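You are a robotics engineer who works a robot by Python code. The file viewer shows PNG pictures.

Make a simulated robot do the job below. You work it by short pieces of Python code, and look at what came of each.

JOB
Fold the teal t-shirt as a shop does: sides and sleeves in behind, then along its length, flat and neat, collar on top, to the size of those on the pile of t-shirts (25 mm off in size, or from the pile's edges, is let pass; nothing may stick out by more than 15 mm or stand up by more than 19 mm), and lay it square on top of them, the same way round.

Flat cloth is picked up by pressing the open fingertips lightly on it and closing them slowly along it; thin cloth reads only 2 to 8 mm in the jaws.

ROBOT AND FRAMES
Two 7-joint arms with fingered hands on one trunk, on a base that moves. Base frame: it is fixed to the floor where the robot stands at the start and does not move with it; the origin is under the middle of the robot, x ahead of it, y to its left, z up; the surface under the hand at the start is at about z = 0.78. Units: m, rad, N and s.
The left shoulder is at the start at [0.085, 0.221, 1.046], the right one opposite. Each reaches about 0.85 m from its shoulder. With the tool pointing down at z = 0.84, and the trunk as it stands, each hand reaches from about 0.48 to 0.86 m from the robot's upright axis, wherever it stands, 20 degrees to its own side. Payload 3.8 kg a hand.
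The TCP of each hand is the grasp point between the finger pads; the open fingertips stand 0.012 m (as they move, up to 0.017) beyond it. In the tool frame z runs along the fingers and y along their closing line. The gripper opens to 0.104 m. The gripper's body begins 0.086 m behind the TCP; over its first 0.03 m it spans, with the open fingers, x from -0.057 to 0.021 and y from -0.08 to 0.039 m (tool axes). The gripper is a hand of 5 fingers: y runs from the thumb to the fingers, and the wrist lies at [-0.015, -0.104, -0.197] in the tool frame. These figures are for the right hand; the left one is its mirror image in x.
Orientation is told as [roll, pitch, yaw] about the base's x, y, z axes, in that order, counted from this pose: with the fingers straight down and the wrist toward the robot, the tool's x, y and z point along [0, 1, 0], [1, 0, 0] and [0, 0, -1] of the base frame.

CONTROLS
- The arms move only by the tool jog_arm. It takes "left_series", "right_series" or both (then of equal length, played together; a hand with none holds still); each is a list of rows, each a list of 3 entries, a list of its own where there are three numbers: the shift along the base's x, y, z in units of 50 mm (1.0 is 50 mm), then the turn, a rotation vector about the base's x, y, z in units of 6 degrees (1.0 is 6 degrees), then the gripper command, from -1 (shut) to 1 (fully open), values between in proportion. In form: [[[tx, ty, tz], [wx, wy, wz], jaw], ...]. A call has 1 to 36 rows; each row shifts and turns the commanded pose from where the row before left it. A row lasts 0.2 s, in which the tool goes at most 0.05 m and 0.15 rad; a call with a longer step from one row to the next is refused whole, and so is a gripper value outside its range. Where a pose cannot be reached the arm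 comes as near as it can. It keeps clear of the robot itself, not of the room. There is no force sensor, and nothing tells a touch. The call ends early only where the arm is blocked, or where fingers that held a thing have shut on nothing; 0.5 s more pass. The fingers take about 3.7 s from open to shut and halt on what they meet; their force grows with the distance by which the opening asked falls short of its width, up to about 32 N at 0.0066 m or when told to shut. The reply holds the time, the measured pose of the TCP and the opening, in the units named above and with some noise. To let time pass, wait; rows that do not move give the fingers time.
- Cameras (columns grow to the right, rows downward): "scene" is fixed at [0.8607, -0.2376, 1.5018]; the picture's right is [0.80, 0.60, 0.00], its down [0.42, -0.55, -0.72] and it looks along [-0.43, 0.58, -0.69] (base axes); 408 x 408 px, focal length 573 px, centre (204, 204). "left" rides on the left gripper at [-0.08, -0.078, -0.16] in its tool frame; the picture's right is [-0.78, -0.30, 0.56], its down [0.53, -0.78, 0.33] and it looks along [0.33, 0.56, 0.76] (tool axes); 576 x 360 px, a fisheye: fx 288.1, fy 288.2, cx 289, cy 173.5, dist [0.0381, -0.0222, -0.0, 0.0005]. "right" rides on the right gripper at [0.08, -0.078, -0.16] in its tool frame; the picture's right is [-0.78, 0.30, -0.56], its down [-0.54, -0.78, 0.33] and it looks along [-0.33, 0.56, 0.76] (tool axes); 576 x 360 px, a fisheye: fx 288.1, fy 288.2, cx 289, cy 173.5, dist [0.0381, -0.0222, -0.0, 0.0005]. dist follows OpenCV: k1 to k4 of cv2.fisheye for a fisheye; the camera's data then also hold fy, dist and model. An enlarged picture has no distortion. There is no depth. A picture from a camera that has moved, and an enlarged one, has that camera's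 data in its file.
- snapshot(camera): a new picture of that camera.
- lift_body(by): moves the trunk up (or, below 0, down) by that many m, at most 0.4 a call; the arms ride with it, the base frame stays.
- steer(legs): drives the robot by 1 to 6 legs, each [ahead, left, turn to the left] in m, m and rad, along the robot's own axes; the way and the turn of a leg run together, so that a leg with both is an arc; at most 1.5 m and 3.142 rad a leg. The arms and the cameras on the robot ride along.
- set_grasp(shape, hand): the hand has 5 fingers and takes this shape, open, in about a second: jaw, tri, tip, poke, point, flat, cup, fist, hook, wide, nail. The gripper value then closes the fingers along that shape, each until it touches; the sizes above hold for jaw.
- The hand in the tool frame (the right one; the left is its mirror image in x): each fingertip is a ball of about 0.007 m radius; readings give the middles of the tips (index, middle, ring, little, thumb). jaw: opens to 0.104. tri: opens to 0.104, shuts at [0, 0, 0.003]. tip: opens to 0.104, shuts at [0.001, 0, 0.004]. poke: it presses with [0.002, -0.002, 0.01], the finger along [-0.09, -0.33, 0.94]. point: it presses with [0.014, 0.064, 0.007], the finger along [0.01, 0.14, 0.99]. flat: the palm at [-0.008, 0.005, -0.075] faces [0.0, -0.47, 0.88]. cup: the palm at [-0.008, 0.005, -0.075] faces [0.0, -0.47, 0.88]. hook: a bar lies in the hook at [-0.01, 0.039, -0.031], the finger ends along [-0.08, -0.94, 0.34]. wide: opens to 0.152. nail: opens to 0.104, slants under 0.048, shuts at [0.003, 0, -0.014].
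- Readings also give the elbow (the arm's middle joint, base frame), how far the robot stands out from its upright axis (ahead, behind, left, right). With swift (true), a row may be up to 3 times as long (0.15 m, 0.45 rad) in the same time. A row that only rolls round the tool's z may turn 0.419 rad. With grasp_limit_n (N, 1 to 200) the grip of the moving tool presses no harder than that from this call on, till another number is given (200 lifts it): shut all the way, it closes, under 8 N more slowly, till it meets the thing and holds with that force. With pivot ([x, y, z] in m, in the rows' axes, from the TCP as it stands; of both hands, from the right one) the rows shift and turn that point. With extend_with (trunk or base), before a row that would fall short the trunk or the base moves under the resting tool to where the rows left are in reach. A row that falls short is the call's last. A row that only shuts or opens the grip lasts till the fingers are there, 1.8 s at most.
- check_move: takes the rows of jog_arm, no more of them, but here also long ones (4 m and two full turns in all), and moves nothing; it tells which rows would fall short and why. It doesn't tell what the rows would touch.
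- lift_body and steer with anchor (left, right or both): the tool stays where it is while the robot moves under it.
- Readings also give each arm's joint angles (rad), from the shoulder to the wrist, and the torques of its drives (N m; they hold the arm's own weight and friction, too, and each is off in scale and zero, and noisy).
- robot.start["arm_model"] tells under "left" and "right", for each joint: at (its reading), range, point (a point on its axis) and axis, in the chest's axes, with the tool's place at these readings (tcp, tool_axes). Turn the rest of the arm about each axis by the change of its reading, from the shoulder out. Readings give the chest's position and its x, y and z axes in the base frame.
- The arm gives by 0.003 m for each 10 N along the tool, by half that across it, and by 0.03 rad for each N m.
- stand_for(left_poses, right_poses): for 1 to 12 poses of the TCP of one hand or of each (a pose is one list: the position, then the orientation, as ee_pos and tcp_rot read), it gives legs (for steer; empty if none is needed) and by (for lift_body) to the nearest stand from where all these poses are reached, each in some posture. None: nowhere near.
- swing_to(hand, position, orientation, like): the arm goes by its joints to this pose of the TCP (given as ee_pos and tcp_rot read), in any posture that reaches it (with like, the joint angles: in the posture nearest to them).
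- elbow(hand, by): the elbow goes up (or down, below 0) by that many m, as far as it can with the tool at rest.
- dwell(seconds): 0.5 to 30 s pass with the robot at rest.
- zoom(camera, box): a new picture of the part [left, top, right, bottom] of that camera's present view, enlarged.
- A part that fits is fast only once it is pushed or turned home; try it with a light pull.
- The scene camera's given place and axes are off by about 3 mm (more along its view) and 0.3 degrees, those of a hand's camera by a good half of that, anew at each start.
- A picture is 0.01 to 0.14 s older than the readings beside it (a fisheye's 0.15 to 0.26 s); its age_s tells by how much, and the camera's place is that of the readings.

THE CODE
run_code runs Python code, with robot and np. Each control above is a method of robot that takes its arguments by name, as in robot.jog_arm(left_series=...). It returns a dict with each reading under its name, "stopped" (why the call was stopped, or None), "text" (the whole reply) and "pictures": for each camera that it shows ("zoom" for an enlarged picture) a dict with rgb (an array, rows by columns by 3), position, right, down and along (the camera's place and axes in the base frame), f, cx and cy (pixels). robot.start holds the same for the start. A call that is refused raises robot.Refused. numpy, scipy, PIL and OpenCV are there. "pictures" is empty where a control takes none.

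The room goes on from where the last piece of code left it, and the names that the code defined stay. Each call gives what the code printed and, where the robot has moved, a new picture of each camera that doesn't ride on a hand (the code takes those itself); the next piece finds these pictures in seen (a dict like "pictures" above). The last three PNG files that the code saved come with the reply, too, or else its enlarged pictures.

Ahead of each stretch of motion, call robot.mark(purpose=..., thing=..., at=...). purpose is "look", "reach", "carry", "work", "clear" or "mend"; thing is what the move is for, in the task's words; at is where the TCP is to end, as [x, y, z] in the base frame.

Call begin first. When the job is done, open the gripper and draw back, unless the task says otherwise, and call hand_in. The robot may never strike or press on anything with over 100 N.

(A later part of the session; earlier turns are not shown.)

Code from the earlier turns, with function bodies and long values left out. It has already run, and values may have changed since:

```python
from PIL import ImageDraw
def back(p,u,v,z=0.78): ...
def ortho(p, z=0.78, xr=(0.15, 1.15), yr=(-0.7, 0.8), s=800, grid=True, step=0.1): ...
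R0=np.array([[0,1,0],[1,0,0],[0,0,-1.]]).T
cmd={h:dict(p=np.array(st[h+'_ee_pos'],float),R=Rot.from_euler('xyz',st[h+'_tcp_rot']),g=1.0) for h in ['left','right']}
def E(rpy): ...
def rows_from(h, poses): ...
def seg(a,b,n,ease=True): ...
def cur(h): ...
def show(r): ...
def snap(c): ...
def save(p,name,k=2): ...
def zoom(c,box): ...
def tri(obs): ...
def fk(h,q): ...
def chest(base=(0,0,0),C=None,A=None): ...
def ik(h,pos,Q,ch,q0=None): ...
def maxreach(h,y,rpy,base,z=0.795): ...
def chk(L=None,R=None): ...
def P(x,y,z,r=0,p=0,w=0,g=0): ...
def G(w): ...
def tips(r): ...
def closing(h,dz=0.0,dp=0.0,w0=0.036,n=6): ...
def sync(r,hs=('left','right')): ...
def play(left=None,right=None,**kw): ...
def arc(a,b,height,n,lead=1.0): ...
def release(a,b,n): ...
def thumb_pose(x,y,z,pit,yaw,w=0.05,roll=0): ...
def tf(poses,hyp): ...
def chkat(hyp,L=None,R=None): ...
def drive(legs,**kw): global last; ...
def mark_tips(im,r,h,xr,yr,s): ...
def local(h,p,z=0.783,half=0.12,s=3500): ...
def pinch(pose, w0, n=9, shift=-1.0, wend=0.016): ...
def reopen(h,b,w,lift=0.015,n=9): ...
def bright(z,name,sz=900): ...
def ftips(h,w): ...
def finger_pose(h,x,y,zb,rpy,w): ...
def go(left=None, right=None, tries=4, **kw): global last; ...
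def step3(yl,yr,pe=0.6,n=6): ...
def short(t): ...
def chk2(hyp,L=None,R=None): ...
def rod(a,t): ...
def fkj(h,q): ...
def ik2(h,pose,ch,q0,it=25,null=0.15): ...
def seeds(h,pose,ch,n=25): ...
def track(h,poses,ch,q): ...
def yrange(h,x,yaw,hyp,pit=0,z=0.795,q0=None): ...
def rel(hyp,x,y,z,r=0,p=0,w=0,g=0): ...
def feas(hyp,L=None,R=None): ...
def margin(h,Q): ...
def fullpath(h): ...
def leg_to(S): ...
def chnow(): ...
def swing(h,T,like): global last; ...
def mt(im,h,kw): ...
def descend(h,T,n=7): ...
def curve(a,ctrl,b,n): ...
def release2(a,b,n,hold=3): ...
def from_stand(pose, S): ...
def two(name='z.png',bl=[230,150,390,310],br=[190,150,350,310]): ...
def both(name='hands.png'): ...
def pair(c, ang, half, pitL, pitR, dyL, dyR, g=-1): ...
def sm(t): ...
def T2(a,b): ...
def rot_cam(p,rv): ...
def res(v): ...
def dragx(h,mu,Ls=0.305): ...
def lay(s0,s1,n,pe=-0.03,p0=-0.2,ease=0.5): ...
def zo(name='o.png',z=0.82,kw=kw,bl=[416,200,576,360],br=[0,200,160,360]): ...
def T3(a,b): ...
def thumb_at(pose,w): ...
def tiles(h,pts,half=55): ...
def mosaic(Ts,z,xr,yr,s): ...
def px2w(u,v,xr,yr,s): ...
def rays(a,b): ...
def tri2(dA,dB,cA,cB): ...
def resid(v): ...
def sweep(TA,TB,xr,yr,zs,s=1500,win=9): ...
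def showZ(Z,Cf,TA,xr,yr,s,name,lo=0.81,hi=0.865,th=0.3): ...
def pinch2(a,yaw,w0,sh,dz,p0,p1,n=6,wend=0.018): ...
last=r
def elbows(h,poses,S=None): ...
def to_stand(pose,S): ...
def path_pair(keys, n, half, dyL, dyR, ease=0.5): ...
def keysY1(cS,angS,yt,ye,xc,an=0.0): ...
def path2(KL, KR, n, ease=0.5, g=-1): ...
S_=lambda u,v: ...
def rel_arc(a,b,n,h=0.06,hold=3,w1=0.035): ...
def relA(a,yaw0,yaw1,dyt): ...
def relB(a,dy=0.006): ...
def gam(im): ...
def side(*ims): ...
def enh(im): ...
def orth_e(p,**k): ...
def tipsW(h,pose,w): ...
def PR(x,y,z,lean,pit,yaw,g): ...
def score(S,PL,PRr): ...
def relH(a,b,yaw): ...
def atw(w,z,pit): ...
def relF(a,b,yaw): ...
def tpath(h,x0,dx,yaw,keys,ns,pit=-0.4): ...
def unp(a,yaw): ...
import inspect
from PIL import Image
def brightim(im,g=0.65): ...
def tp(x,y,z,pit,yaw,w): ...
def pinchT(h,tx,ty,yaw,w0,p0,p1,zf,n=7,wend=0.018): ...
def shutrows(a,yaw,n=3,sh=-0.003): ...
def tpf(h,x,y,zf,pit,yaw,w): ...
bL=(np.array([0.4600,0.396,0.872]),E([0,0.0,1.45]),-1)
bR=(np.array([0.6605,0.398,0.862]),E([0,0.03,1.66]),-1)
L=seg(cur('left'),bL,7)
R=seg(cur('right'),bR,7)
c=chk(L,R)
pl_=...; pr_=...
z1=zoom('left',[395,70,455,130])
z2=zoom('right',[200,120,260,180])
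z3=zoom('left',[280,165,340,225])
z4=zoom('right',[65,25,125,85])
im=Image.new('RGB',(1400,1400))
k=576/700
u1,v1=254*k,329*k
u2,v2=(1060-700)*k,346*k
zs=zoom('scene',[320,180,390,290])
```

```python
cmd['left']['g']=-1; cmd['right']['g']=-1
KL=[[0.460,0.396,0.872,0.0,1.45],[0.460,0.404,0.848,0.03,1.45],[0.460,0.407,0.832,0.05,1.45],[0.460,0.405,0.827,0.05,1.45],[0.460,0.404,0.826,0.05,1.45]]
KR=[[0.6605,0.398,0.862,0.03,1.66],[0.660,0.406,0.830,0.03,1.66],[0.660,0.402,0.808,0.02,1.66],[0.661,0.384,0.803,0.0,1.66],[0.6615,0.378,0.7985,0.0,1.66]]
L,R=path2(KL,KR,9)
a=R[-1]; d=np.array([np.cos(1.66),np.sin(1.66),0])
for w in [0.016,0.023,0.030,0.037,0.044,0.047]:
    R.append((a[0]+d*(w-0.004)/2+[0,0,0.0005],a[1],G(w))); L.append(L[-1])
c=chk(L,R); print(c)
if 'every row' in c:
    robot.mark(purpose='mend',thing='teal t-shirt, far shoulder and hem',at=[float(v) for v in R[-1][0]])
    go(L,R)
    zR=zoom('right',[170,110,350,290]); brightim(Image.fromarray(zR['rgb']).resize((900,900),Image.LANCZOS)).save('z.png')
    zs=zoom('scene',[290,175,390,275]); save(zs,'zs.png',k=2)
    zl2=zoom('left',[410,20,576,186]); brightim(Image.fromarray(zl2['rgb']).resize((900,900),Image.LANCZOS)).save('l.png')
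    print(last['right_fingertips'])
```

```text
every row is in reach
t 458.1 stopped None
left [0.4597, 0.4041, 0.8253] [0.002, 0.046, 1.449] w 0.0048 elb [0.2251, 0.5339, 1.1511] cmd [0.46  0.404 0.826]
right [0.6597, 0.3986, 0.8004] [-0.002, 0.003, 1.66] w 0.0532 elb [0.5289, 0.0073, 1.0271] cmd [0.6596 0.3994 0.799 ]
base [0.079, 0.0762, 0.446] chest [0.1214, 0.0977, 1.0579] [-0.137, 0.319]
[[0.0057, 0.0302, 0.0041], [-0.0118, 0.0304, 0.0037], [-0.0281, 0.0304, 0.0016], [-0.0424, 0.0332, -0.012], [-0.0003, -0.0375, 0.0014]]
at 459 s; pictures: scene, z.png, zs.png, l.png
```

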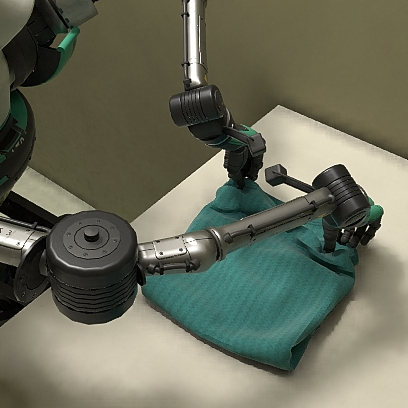

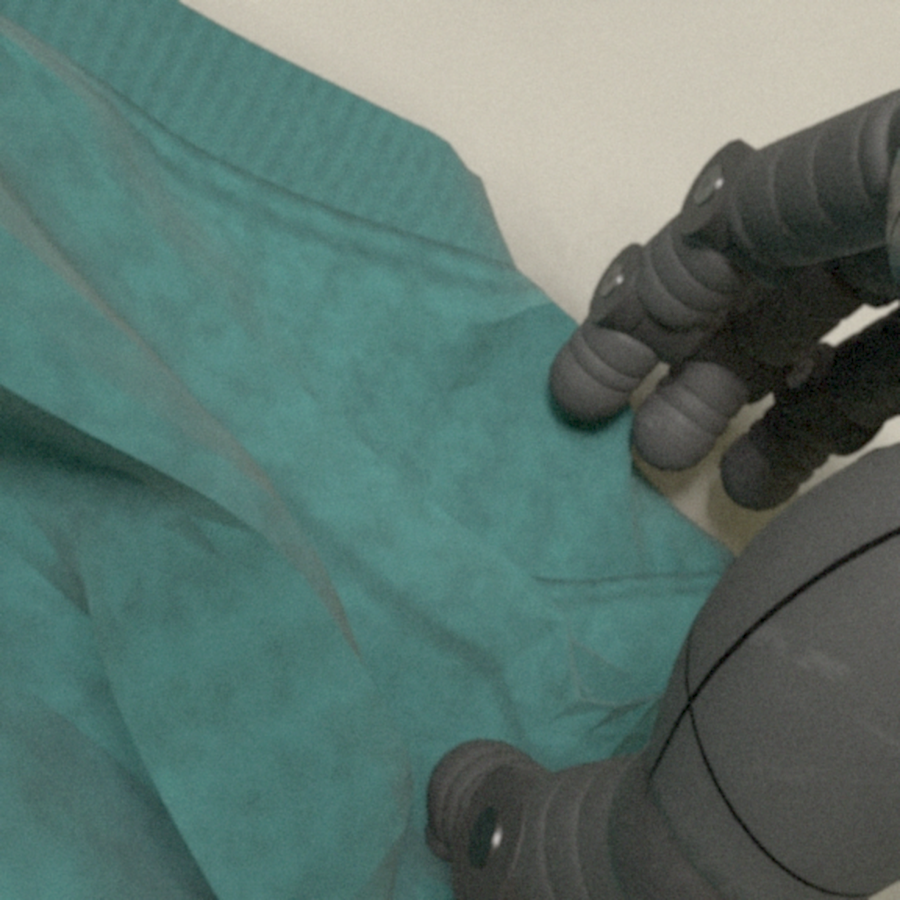

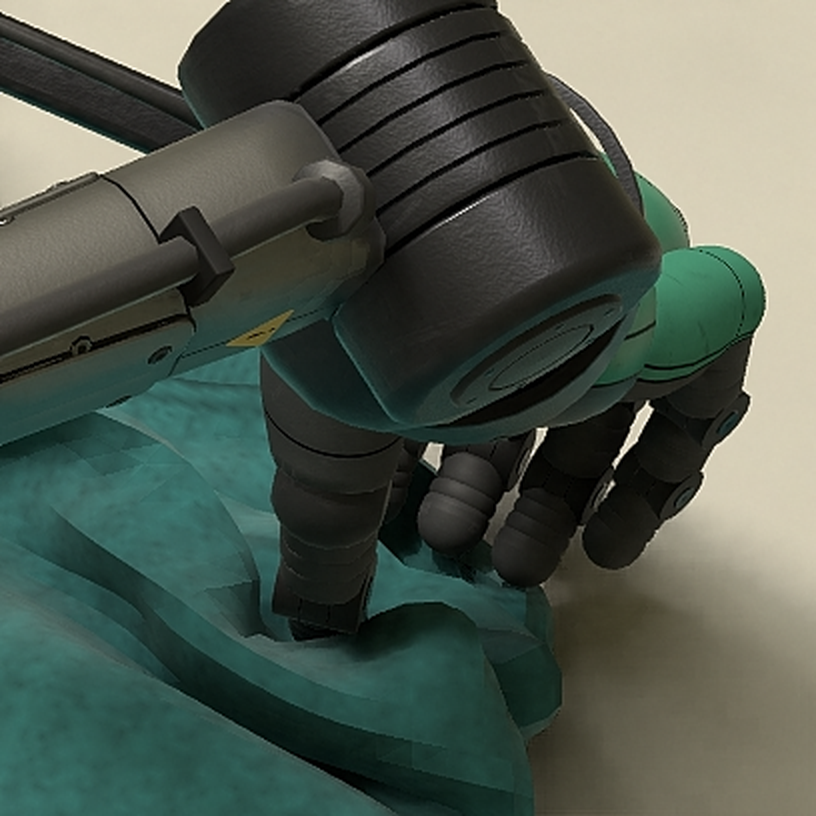

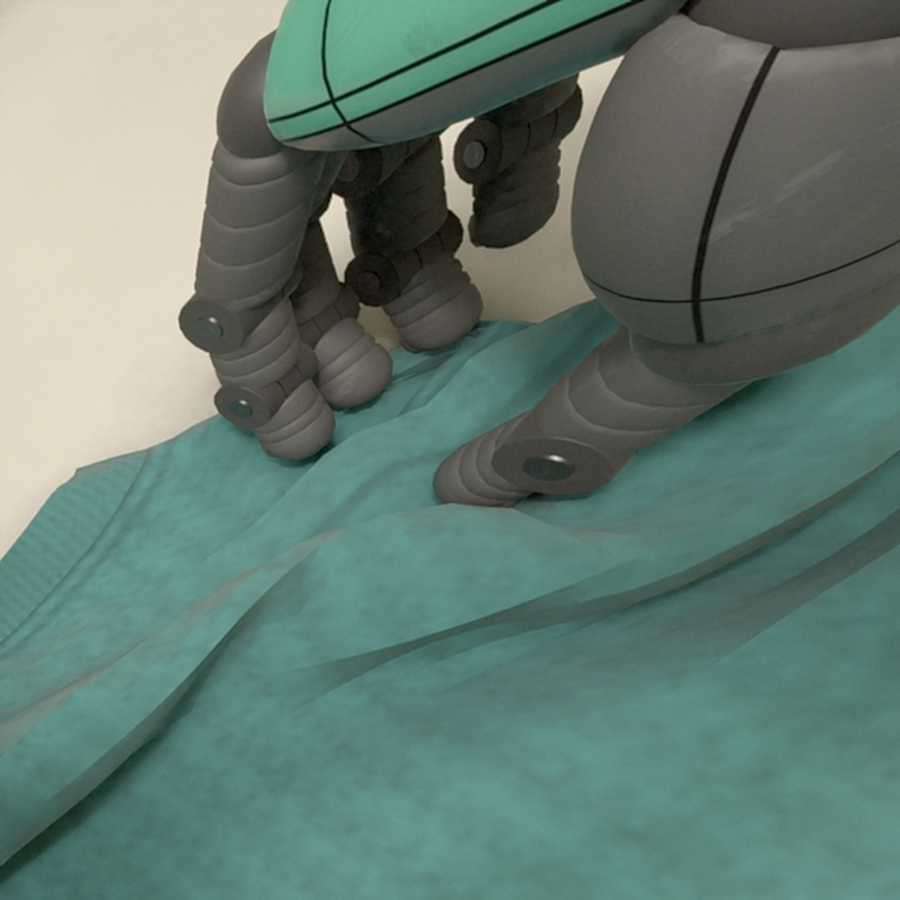

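```python
kwC=dict(xr=(0.56,0.74),yr=(0.33,0.49),s=4200,step=0.02)
zR=zoom('right',[130,100,370,340]); zL=zoom('left',[380,20,576,216])
a=ortho(zL,z=0.786,**kwC); b=ortho(zR,z=0.786,**kwC)
def marktips(im,h,kw_):
    d=ImageDraw.Draw(im); Q=E(last[h+'_tcp_rot']).as_matrix()@R0; T=np.array(last[h+'_ee_pos'])+(Q@np.array(last[h+'_fingertips']).T).T
    for t in T:
        u=(kw_['yr'][1]-t[1])*kw_['s']; v=(kw_['xr'][1]-t[0])*kw_['s']; r=0.007*kw_['s']; d.ellipse([u-r,v-r,u+r,v+r],outline=(255,0,0))
    return T
T=marktips(b,'right',kwC); print(np.round(T,4))
im=Image.new('RGB',(a.width*2,a.height)); im.paste(a,(0,0)); im.paste(b,(a.width,0)); brightim(im).save('o.png')
```

```text
[[0.6513 0.4282 0.7962]
 [0.6688 0.4299 0.7966]
 [0.685  0.4314 0.7988]
 [0.6989 0.4355 0.8124]
 [0.6633 0.3613 0.7991]]
at 462 s; pictures: o.png
```

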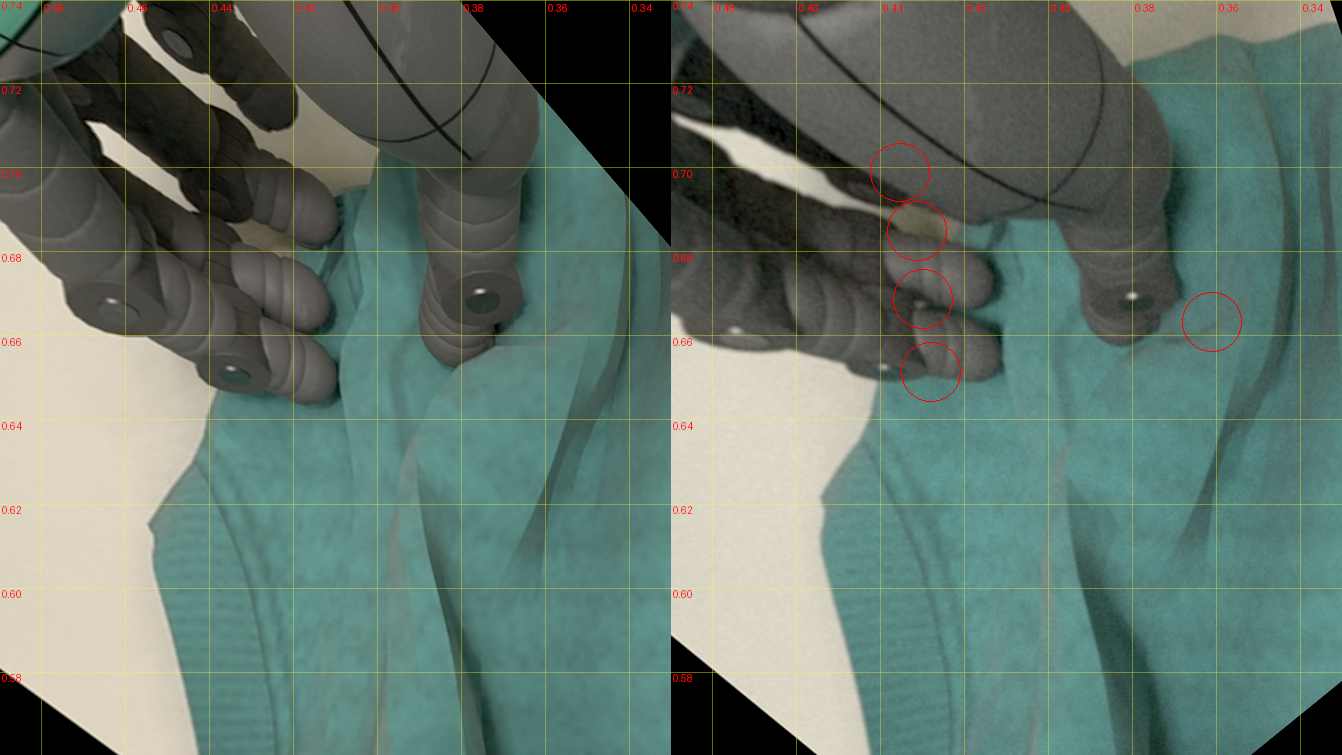

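```python
r=robot.snapshot(camera='right'); print(r['text'][:1800])
print(cmd['right'], R[-1], rows_from.__doc__)
brightim(Image.fromarray(r['pictures']['right']['rgb']).resize((1152,720),Image.LANCZOS)).save('r.png')
```

```text
taken
{'p': array([0.6596, 0.3994, 0.799 ]), 'R': Rotation.from_matrix(array([[-0.0891, -0.996 ,  0.    ],
                            [ 0.996 , -0.0891,  0.    ],
                            [ 0.    ,  0.    ,  1.    ]])), 'g': -0.09615384615384615} (array([0.6596, 0.3994, 0.799 ]), Rotation.from_matrix(array([[-0.0891, -0.996 ,  0.    ],
                            [ 0.996 , -0.0891,  0.    ],
                            [ 0.    ,  0.    ,  1.    ]])), -0.09615384615384615) None
at 464 s; pictures: r.png
```

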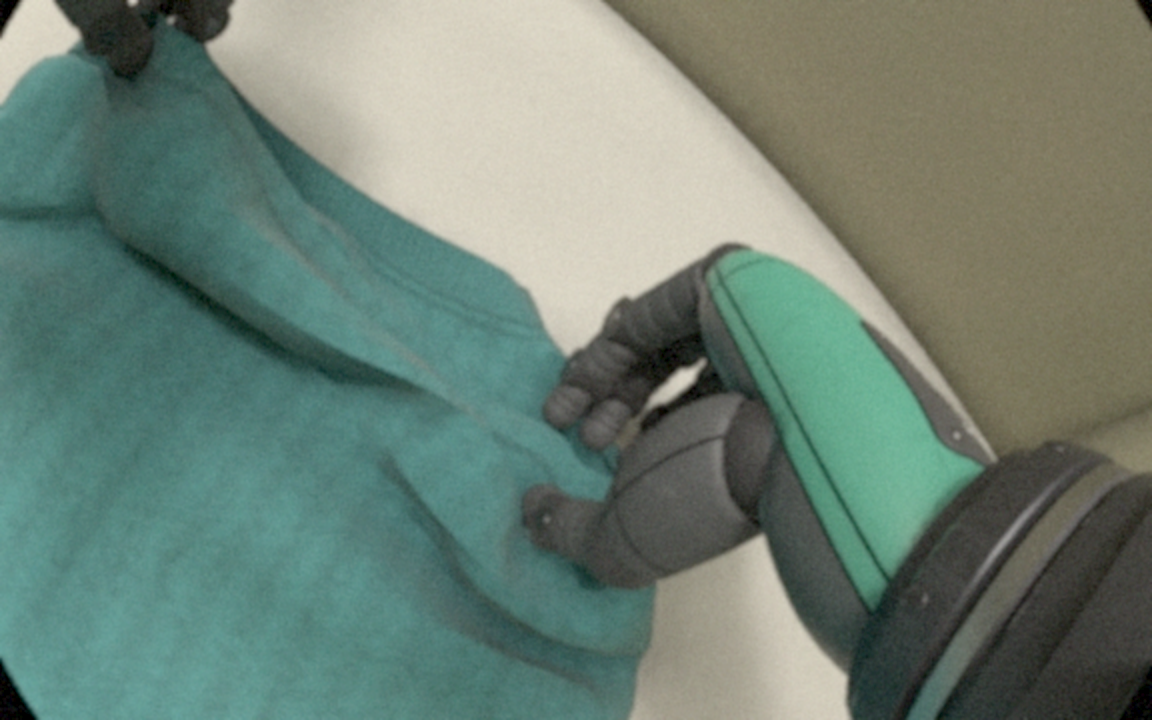

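```python
r=robot.dwell(seconds=0.5); last=r; show(r); print(r['right_fingertips'], r['left_fingertips'])
zR=zoom('right',[130,100,370,340]); zL=zoom('left',[380,20,576,216])
a=ortho(zL,z=0.786,**kwC); b=ortho(zR,z=0.786,**kwC)
T=marktips(b,'right',kwC); print(np.round(T,4))
im=Image.new('RGB',(a.width*2,a.height)); im.paste(a,(0,0)); im.paste(b,(a.width,0)); brightim(im).save('o.png')
```

```text
t 467.0 stopped None
left [0.4597, 0.4042, 0.8253] [0.002, 0.046, 1.449] w 0.0048 elb [0.2251, 0.5339, 1.1511] cmd [0.46  0.404 0.826]
right [0.6593, 0.3989, 0.7996] [-0.002, 0.003, 1.66] w 0.0214 elb [0.529, 0.007, 1.026] cmd [0.6596 0.3994 0.799 ]
base [0.079, 0.0762, 0.446] chest [0.1213, 0.0977, 1.0579] [-0.137, 0.319]
[[0.0062, 0.0157, 0.0032], [-0.0109, 0.0147, 0.0045], [-0.0283, 0.0097, -0.0005], [-0.042, 0.0105, -0.0119], [0.0005, -0.0193, 0.003]] [[-0.0069, 0.0098, 0.0041], [0.0113, 0.0077, 0.0027], [0.0282, 0.0051, 0.0007], [0.0419, 0.0062, -0.012], [0.0001, -0.0018, -0.0004]]
[[0.6517 0.414  0.7963]
 [0.6689 0.4145 0.7951]
 [0.6866 0.4111 0.8001]
 [0.7002 0.4131 0.8116]
 [0.6605 0.3796 0.7967]]
at 467 s; pictures: scene, o.png
```

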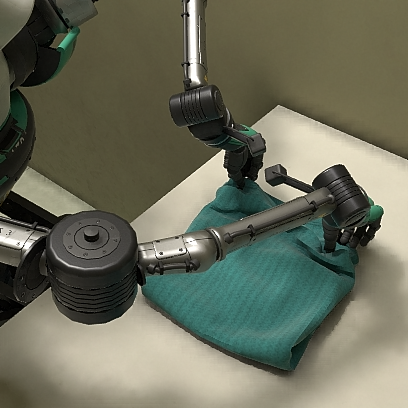

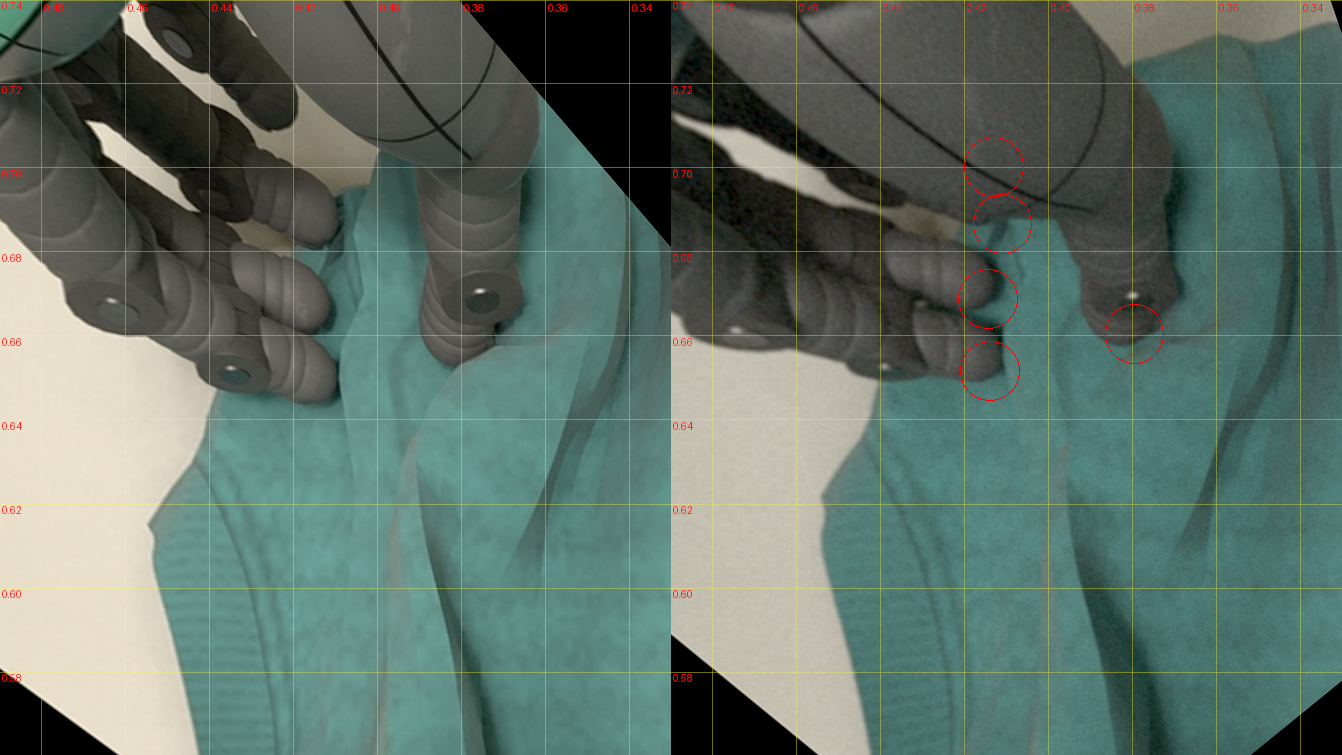

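```python
wR=0.042; yw=1.70
aR=tpf('right',0.656,0.377,0.7872,0.11,yw,wR); print(np.round(tipsW('right',aR,wR),4))
a0=cur('right'); up=(aR[0]+[0,0.001,0.016],aR[1],G(wR))
R=[(a0[0]+[0,0.001,0.006],a0[1],G(0.026))]
R+=[(p,Q,G(w)) for (p,Q,_),w in zip(seg(R[-1],up,3,ease=False),[0.032,0.038,wR])]
R+=seg(up,aR,4)
c=chk(None,R); print(c)
if 'every row' in c:
    robot.mark(purpose='mend',thing='teal t-shirt, far shoulder and hem',at=[float(v) for v in aR[0]])
    go(None,R); print(last['right_fingertips'])
    zR=zoom('right',[130,100,370,340]); zL=zoom('left',[380,20,576,216])
    a=ortho(zL,z=0.786,**kwC); b=ortho(zR,z=0.786,**kwC)
    T=marktips(b,'right',kwC); print(np.round(T,4))
    im=Image.new('RGB',(a.width*2,a.height)); im.paste(a,(0,0)); im.paste(b,(a.width,0)); brightim(im).save('o.png')
    zl2=zoom('left',[420,60,540,180]); brightim(Image.fromarray(zl2['rgb']).resize((900,900),Image.LANCZOS)).save('l.png')
    zR=zoom('right',[190,130,350,290]); brightim(Image.fromarray(zR['rgb']).resize((900,900),Image.LANCZOS)).save('z.png')
```

```text
[[0.6429 0.4313 0.7872]
 [0.6598 0.4335 0.7872]
 [0.6766 0.4361 0.7912]
 [0.6909 0.4423 0.8028]
 [0.656  0.377  0.7943]]
every row is in reach
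t 471.7 stopped None
left [0.4595, 0.4041, 0.8255] [0.002, 0.046, 1.449] w 0.0048 elb [0.2251, 0.5339, 1.1511] cmd [0.46  0.404 0.826]
right [0.6517, 0.4042, 0.7954] [0.0, 0.115, 1.704] w 0.042 elb [0.516, 0.0399, 1.03] cmd [0.6524 0.4049 0.7942]
base [0.079, 0.0762, 0.446] chest [0.1211, 0.0975, 1.058] [-0.137, 0.319]
[[0.0054, 0.0272, 0.0033], [-0.0107, 0.0279, 0.0041], [-0.028, 0.0273, 0.0002], [-0.0436, 0.0299, -0.0124], [0.0004, -0.0287, 0.0036]]
[[0.6428 0.4299 0.789 ]
 [0.6587 0.4326 0.7881]
 [0.6759 0.4348 0.7921]
 [0.6908 0.4408 0.8043]
 [0.6551 0.3755 0.7951]]
at 474 s; pictures: scene, o.png, l.png, z.png
```

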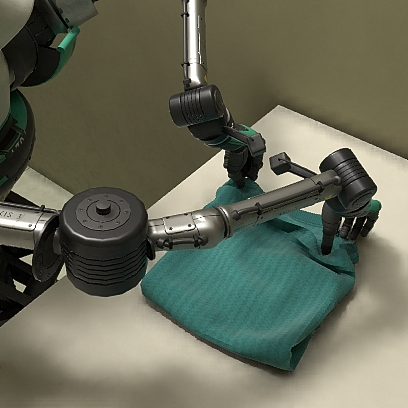

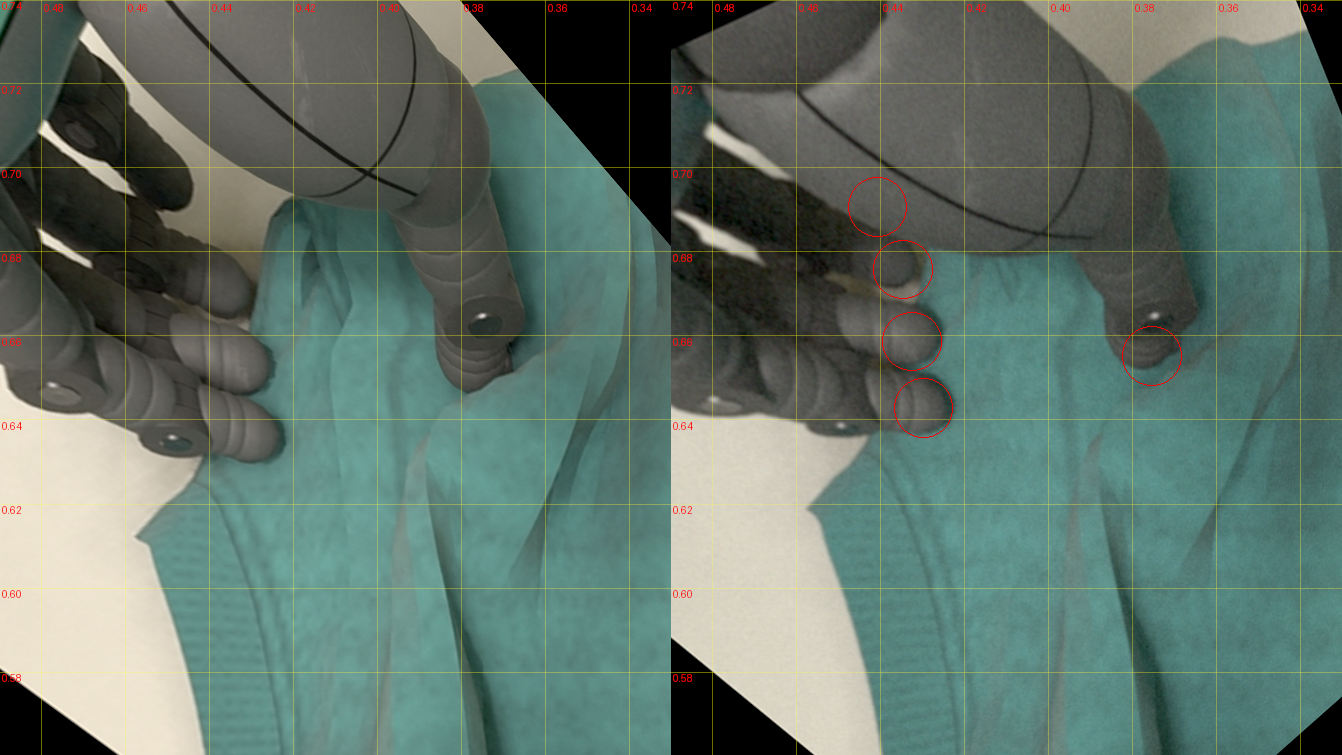

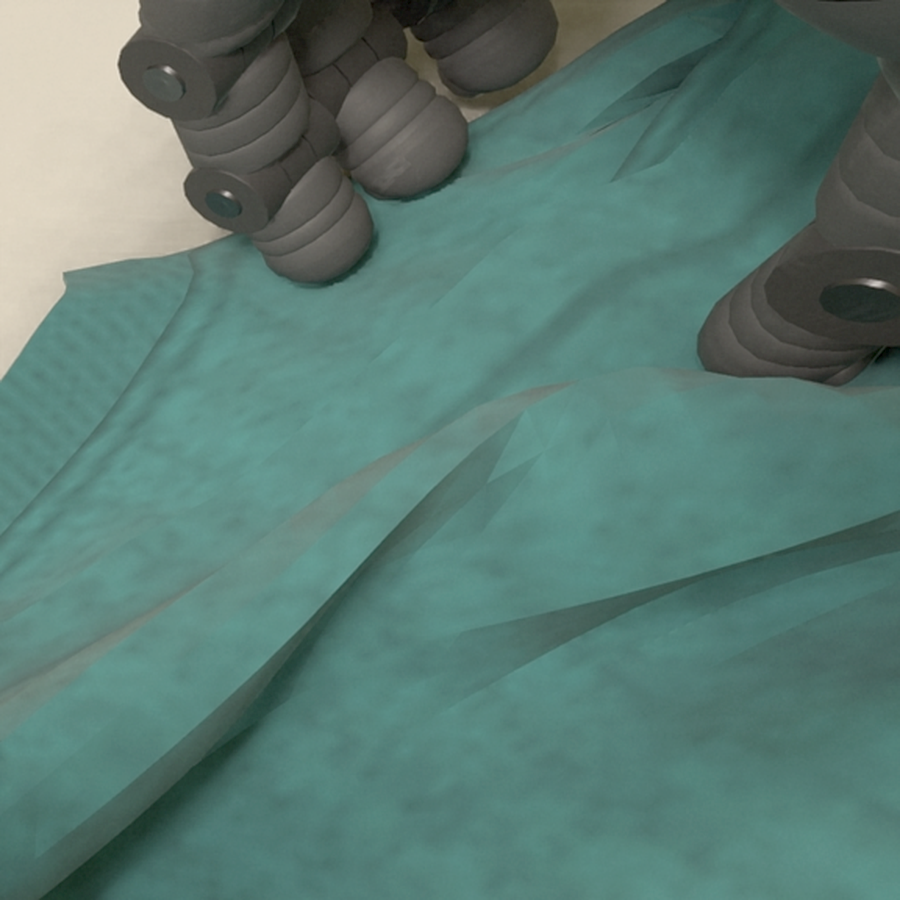

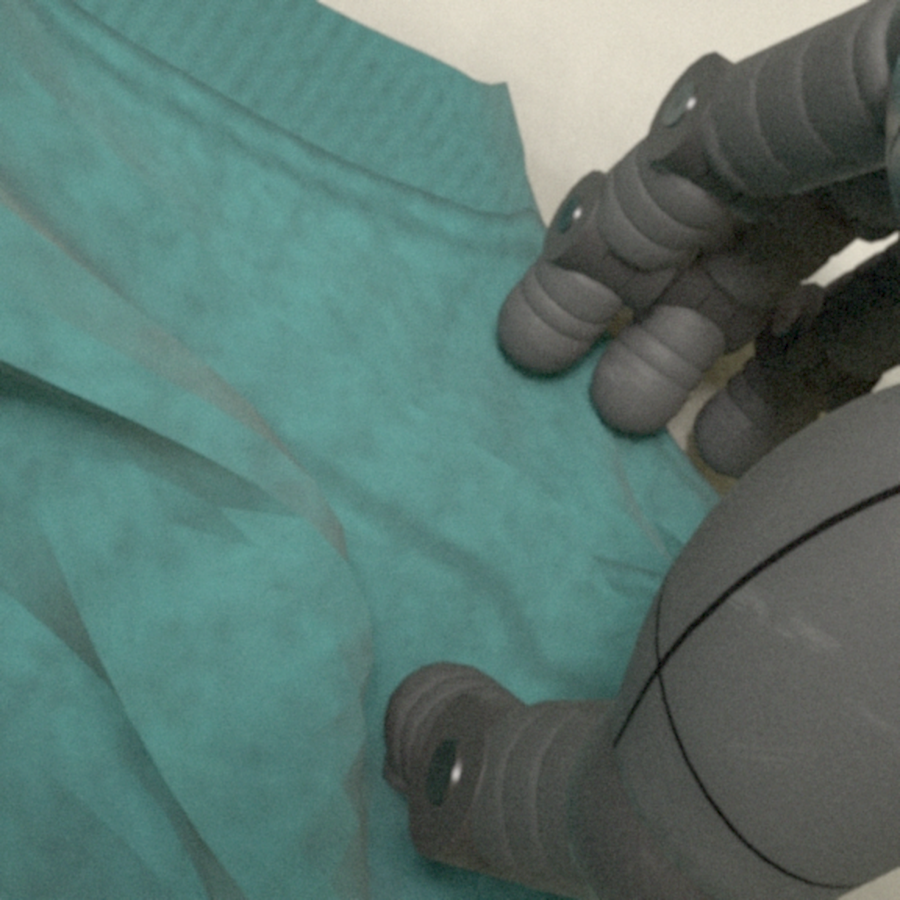

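```python
Rall=pinchT('right',0.6555,0.3762,yw,wR,0.07,0.12,0.7862,n=8)
for a in Rall: print(np.round(tipsW('right',a,(a[2]+1)*0.052)[[0,4]],4).tolist())
R=[Rall[0]]+Rall[:7]
c=chk(None,R); print(c)
if 'every row' in c:
    go(None,R); print(last['right_fingertips'])
    zl2=zoom('left',[420,60,540,180]); brightim(Image.fromarray(zl2['rgb']).resize((900,900),Image.LANCZOS)).save('l.png')
    zR=zoom('right',[190,130,350,290]); brightim(Image.fromarray(zR['rgb']).resize((900,900),Image.LANCZOS)).save('z.png')
    zs=zoom('scene',[290,190,380,280]); brightim(Image.fromarray(zs['rgb']).resize((900,900),Image.LANCZOS)).save('zs.png')
```

```text
[[0.6424, 0.4308, 0.7862], [0.6555, 0.3762, 0.7911]]
[[0.6428, 0.4278, 0.7862], [0.6555, 0.3762, 0.7912]]
[[0.6431, 0.4248, 0.7862], [0.6555, 0.3762, 0.7913]]
[[0.6435, 0.4218, 0.7862], [0.6555, 0.3762, 0.7914]]
[[0.6439, 0.4188, 0.7862], [0.6555, 0.3762, 0.7914]]
[[0.6443, 0.4158, 0.7862], [0.6555, 0.3762, 0.7913]]
[[0.6447, 0.4128, 0.7862], [0.6555, 0.3762, 0.7913]]
[[0.6451, 0.4098, 0.7862], [0.6555, 0.3762, 0.7912]]
[[0.6455, 0.4068, 0.7862], [0.6555, 0.3762, 0.791]]
every row is in reach
t 478.1 stopped None
left [0.4594, 0.4043, 0.8255] [0.002, 0.046, 1.449] w 0.0048 elb [0.225, 0.533, 1.1529] cmd [0.46  0.404 0.826]
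right [0.6527, 0.3955, 0.7943] [-0.002, 0.11, 1.697] w 0.0204 elb [0.5231, 0.027, 1.0329] cmd [0.653  0.3953 0.7922]
base [0.079, 0.0763, 0.446] chest [0.1216, 0.0981, 1.0563] [-0.137, 0.319]
[[0.0065, 0.0138, 0.0031], [-0.0111, 0.017, 0.0031], [-0.0284, 0.0148, 0.0003], [-0.0426, 0.0162, -0.0115], [0.0008, -0.0078, 0.0011]]
at 480 s; pictures: scene, l.png, z.png, zs.png
```

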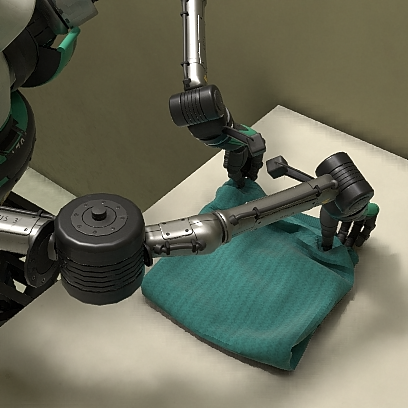

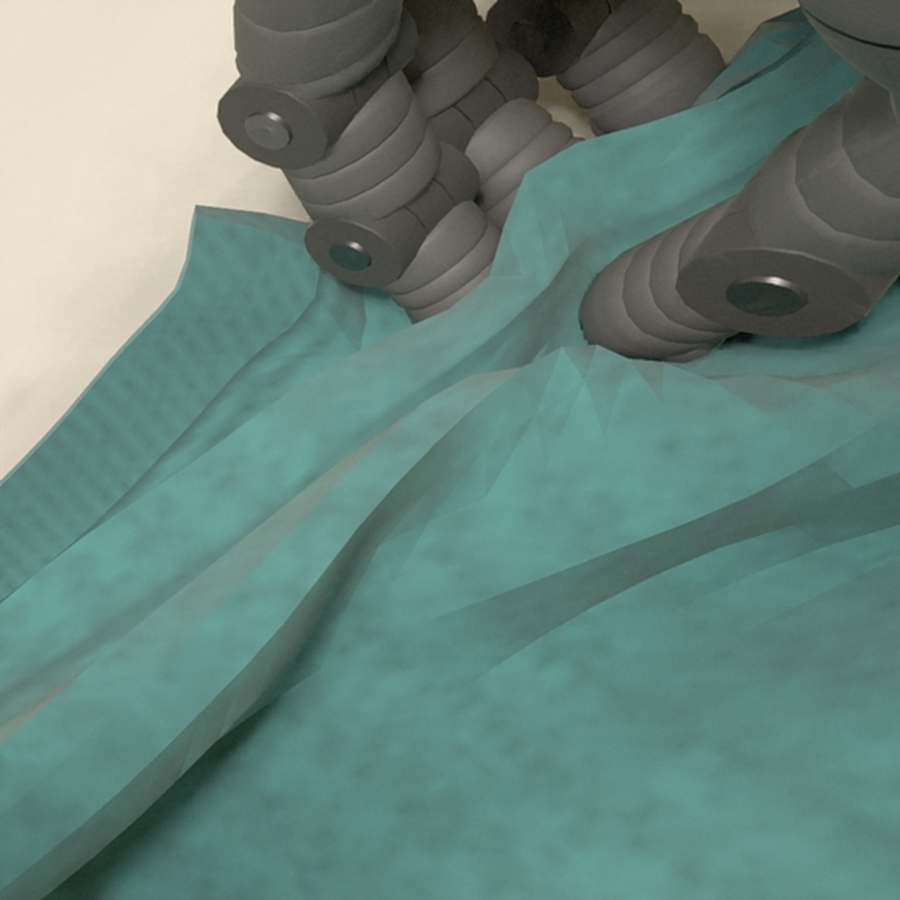

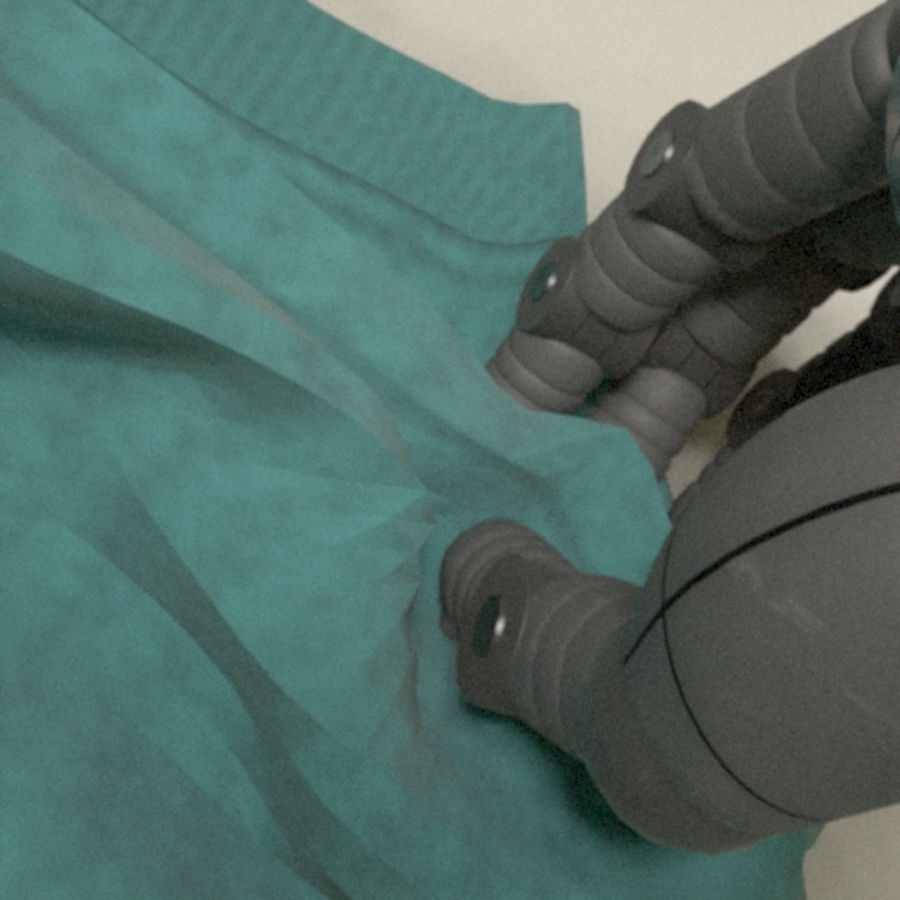

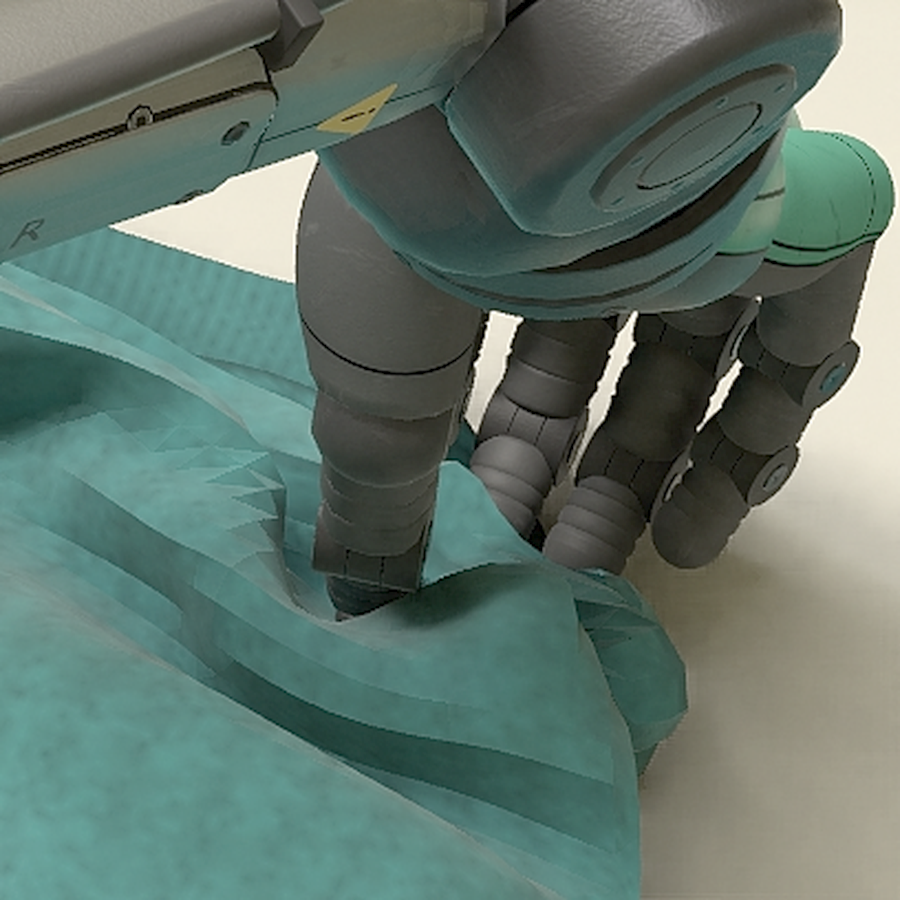

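```python
a=cur('right'); a=(a[0]+[0,0,-0.0003],E([0,0.13,yw]),-1)
R=shutrows(a,yw,n=3,sh=-0.004)+shutrows(a,yw,n=1,sh=-0.004)
c=chk(None,R); print(c)
go(None,R); print(last['right_fingertips'])
zl2=zoom('left',[420,60,540,180]); brightim(Image.fromarray(zl2['rgb']).resize((900,900),Image.LANCZOS)).save('l.png')
zR=zoom('right',[190,130,350,290]); brightim(Image.fromarray(zR['rgb']).resize((900,900),Image.LANCZOS)).save('z.png')
```

```text
every row is in reach
t 483.7 stopped None
left [0.4593, 0.4041, 0.8256] [0.002, 0.046, 1.449] w 0.0048 elb [0.225, 0.533, 1.1529] cmd [0.46  0.404 0.826]
right [0.6534, 0.3912, 0.7953] [-0.003, 0.127, 1.697] w 0.0092 elb [0.5229, 0.0259, 1.035] cmd [0.6535 0.3913 0.7919]
base [0.079, 0.0763, 0.446] chest [0.1215, 0.0979, 1.0563] [-0.137, 0.319]
[[0.0077, 0.0104, 0.0037], [-0.0107, 0.0121, 0.0038], [-0.0288, 0.009, 0.0011], [-0.043, 0.009, -0.0121], [0.0009, -0.0067, 0.0013]]
at 484 s; pictures: scene, l.png, z.png
```

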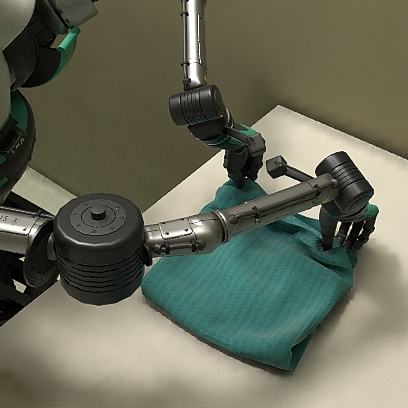

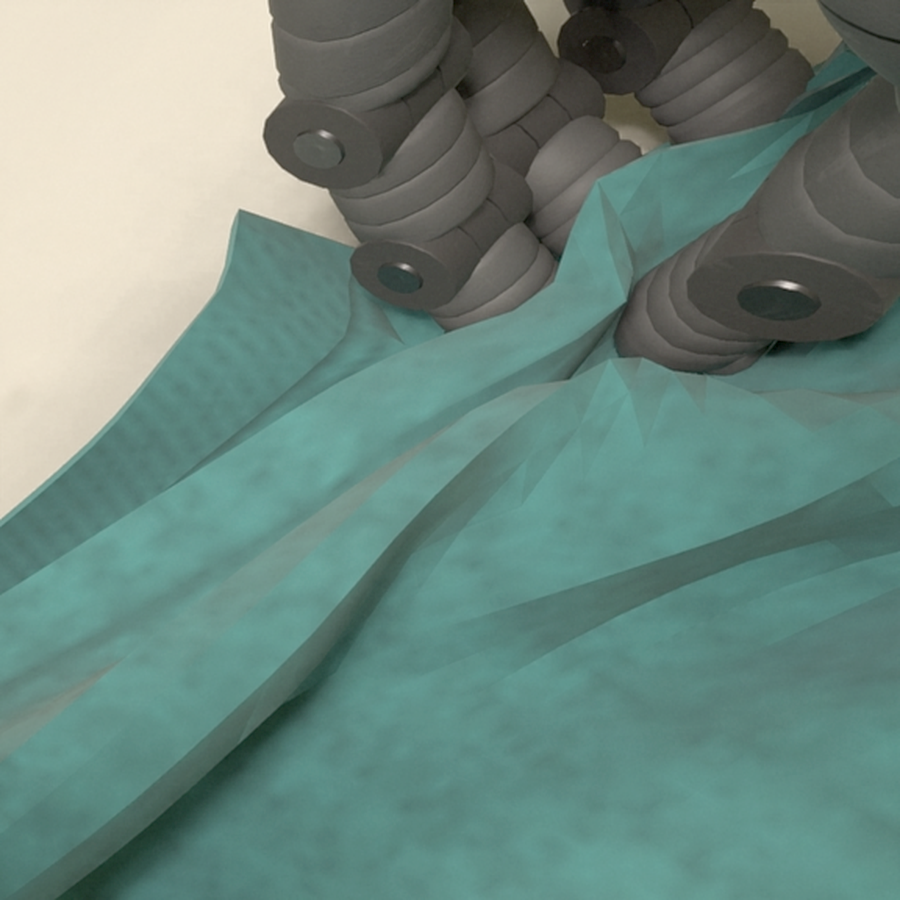

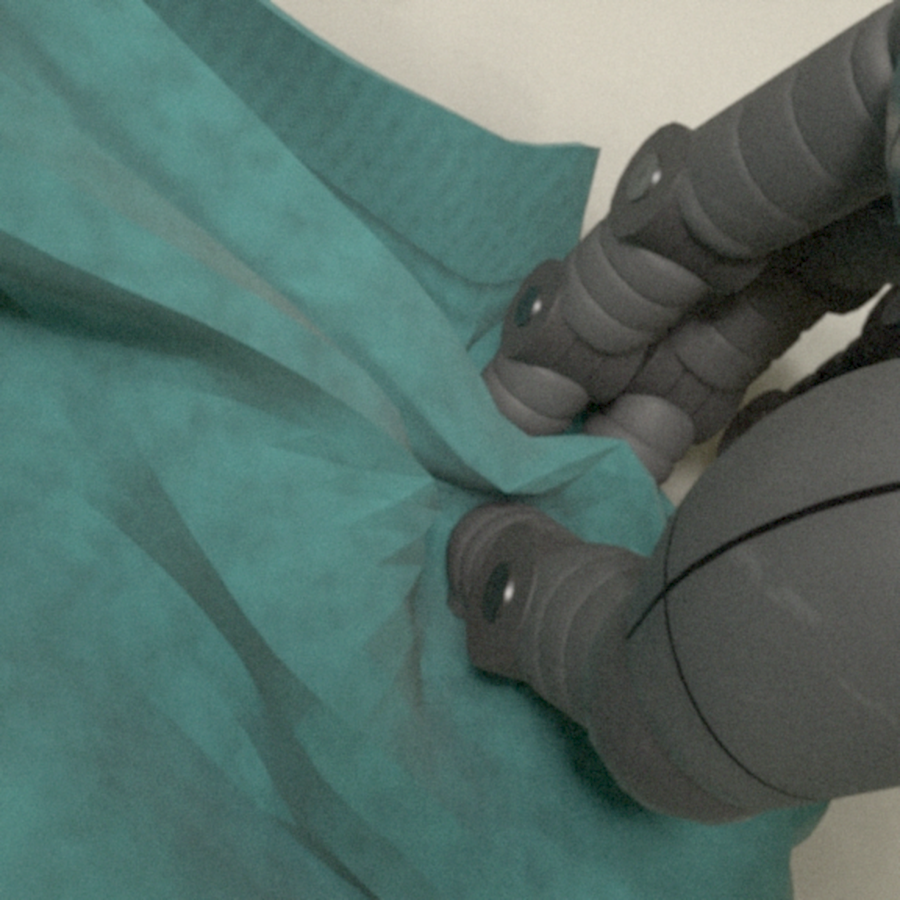

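```python
cmd['left']['g']=-1; cmd['right']['g']=-1
bL=(np.array([0.4605,0.390,0.880]),E([0,0.0,1.42]),-1); bR=(np.array([0.654,0.380,0.860]),E([0,0.02,1.70]),-1)
L=seg(cur('left'),bL,7); R=seg(cur('right'),bR,7)
c=chk(L,R); print(c)
if 'every row' in c:
    robot.mark(purpose='carry',thing='folded teal t-shirt',at=[float(v) for v in bR[0]])
    go(L,R)
    pl_,pr_=both('hands.png')
    zs=zoom('scene',[190,130,390,330]); brightim(Image.fromarray(zs['rgb']).resize((1000,1000),Image.LANCZOS),0.8).save('zs.png')
    print(last['left_fingertips'],last['right_fingertips'])
```

```text
every row is in reach
t 485.7 stopped None
left [0.4599, 0.39, 0.8793] [0.0, 0.002, 1.419] w 0.0048 elb [0.22, 0.5241, 1.1761] cmd [0.4605 0.39   0.88  ]
right [0.6543, 0.3789, 0.8609] [-0.003, 0.023, 1.698] w 0.0084 elb [0.536, -0.0148, 1.059] cmd [0.654 0.38  0.86 ]
base [0.079, 0.0762, 0.446] chest [0.1218, 0.098, 1.0567] [-0.137, 0.319]
[[-0.0069, 0.0098, 0.0041], [0.0113, 0.0077, 0.0027], [0.0282, 0.0051, 0.0007], [0.0419, 0.0062, -0.012], [0.0001, -0.0018, -0.0004]] [[0.0063, 0.0106, 0.0043], [-0.0111, 0.0105, 0.0033], [-0.028, 0.0062, -0.0002], [-0.043, 0.009, -0.0121], [0.0009, -0.0067, 0.0013]]
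at 487 s; pictures: scene, hands.png, zs.png
```

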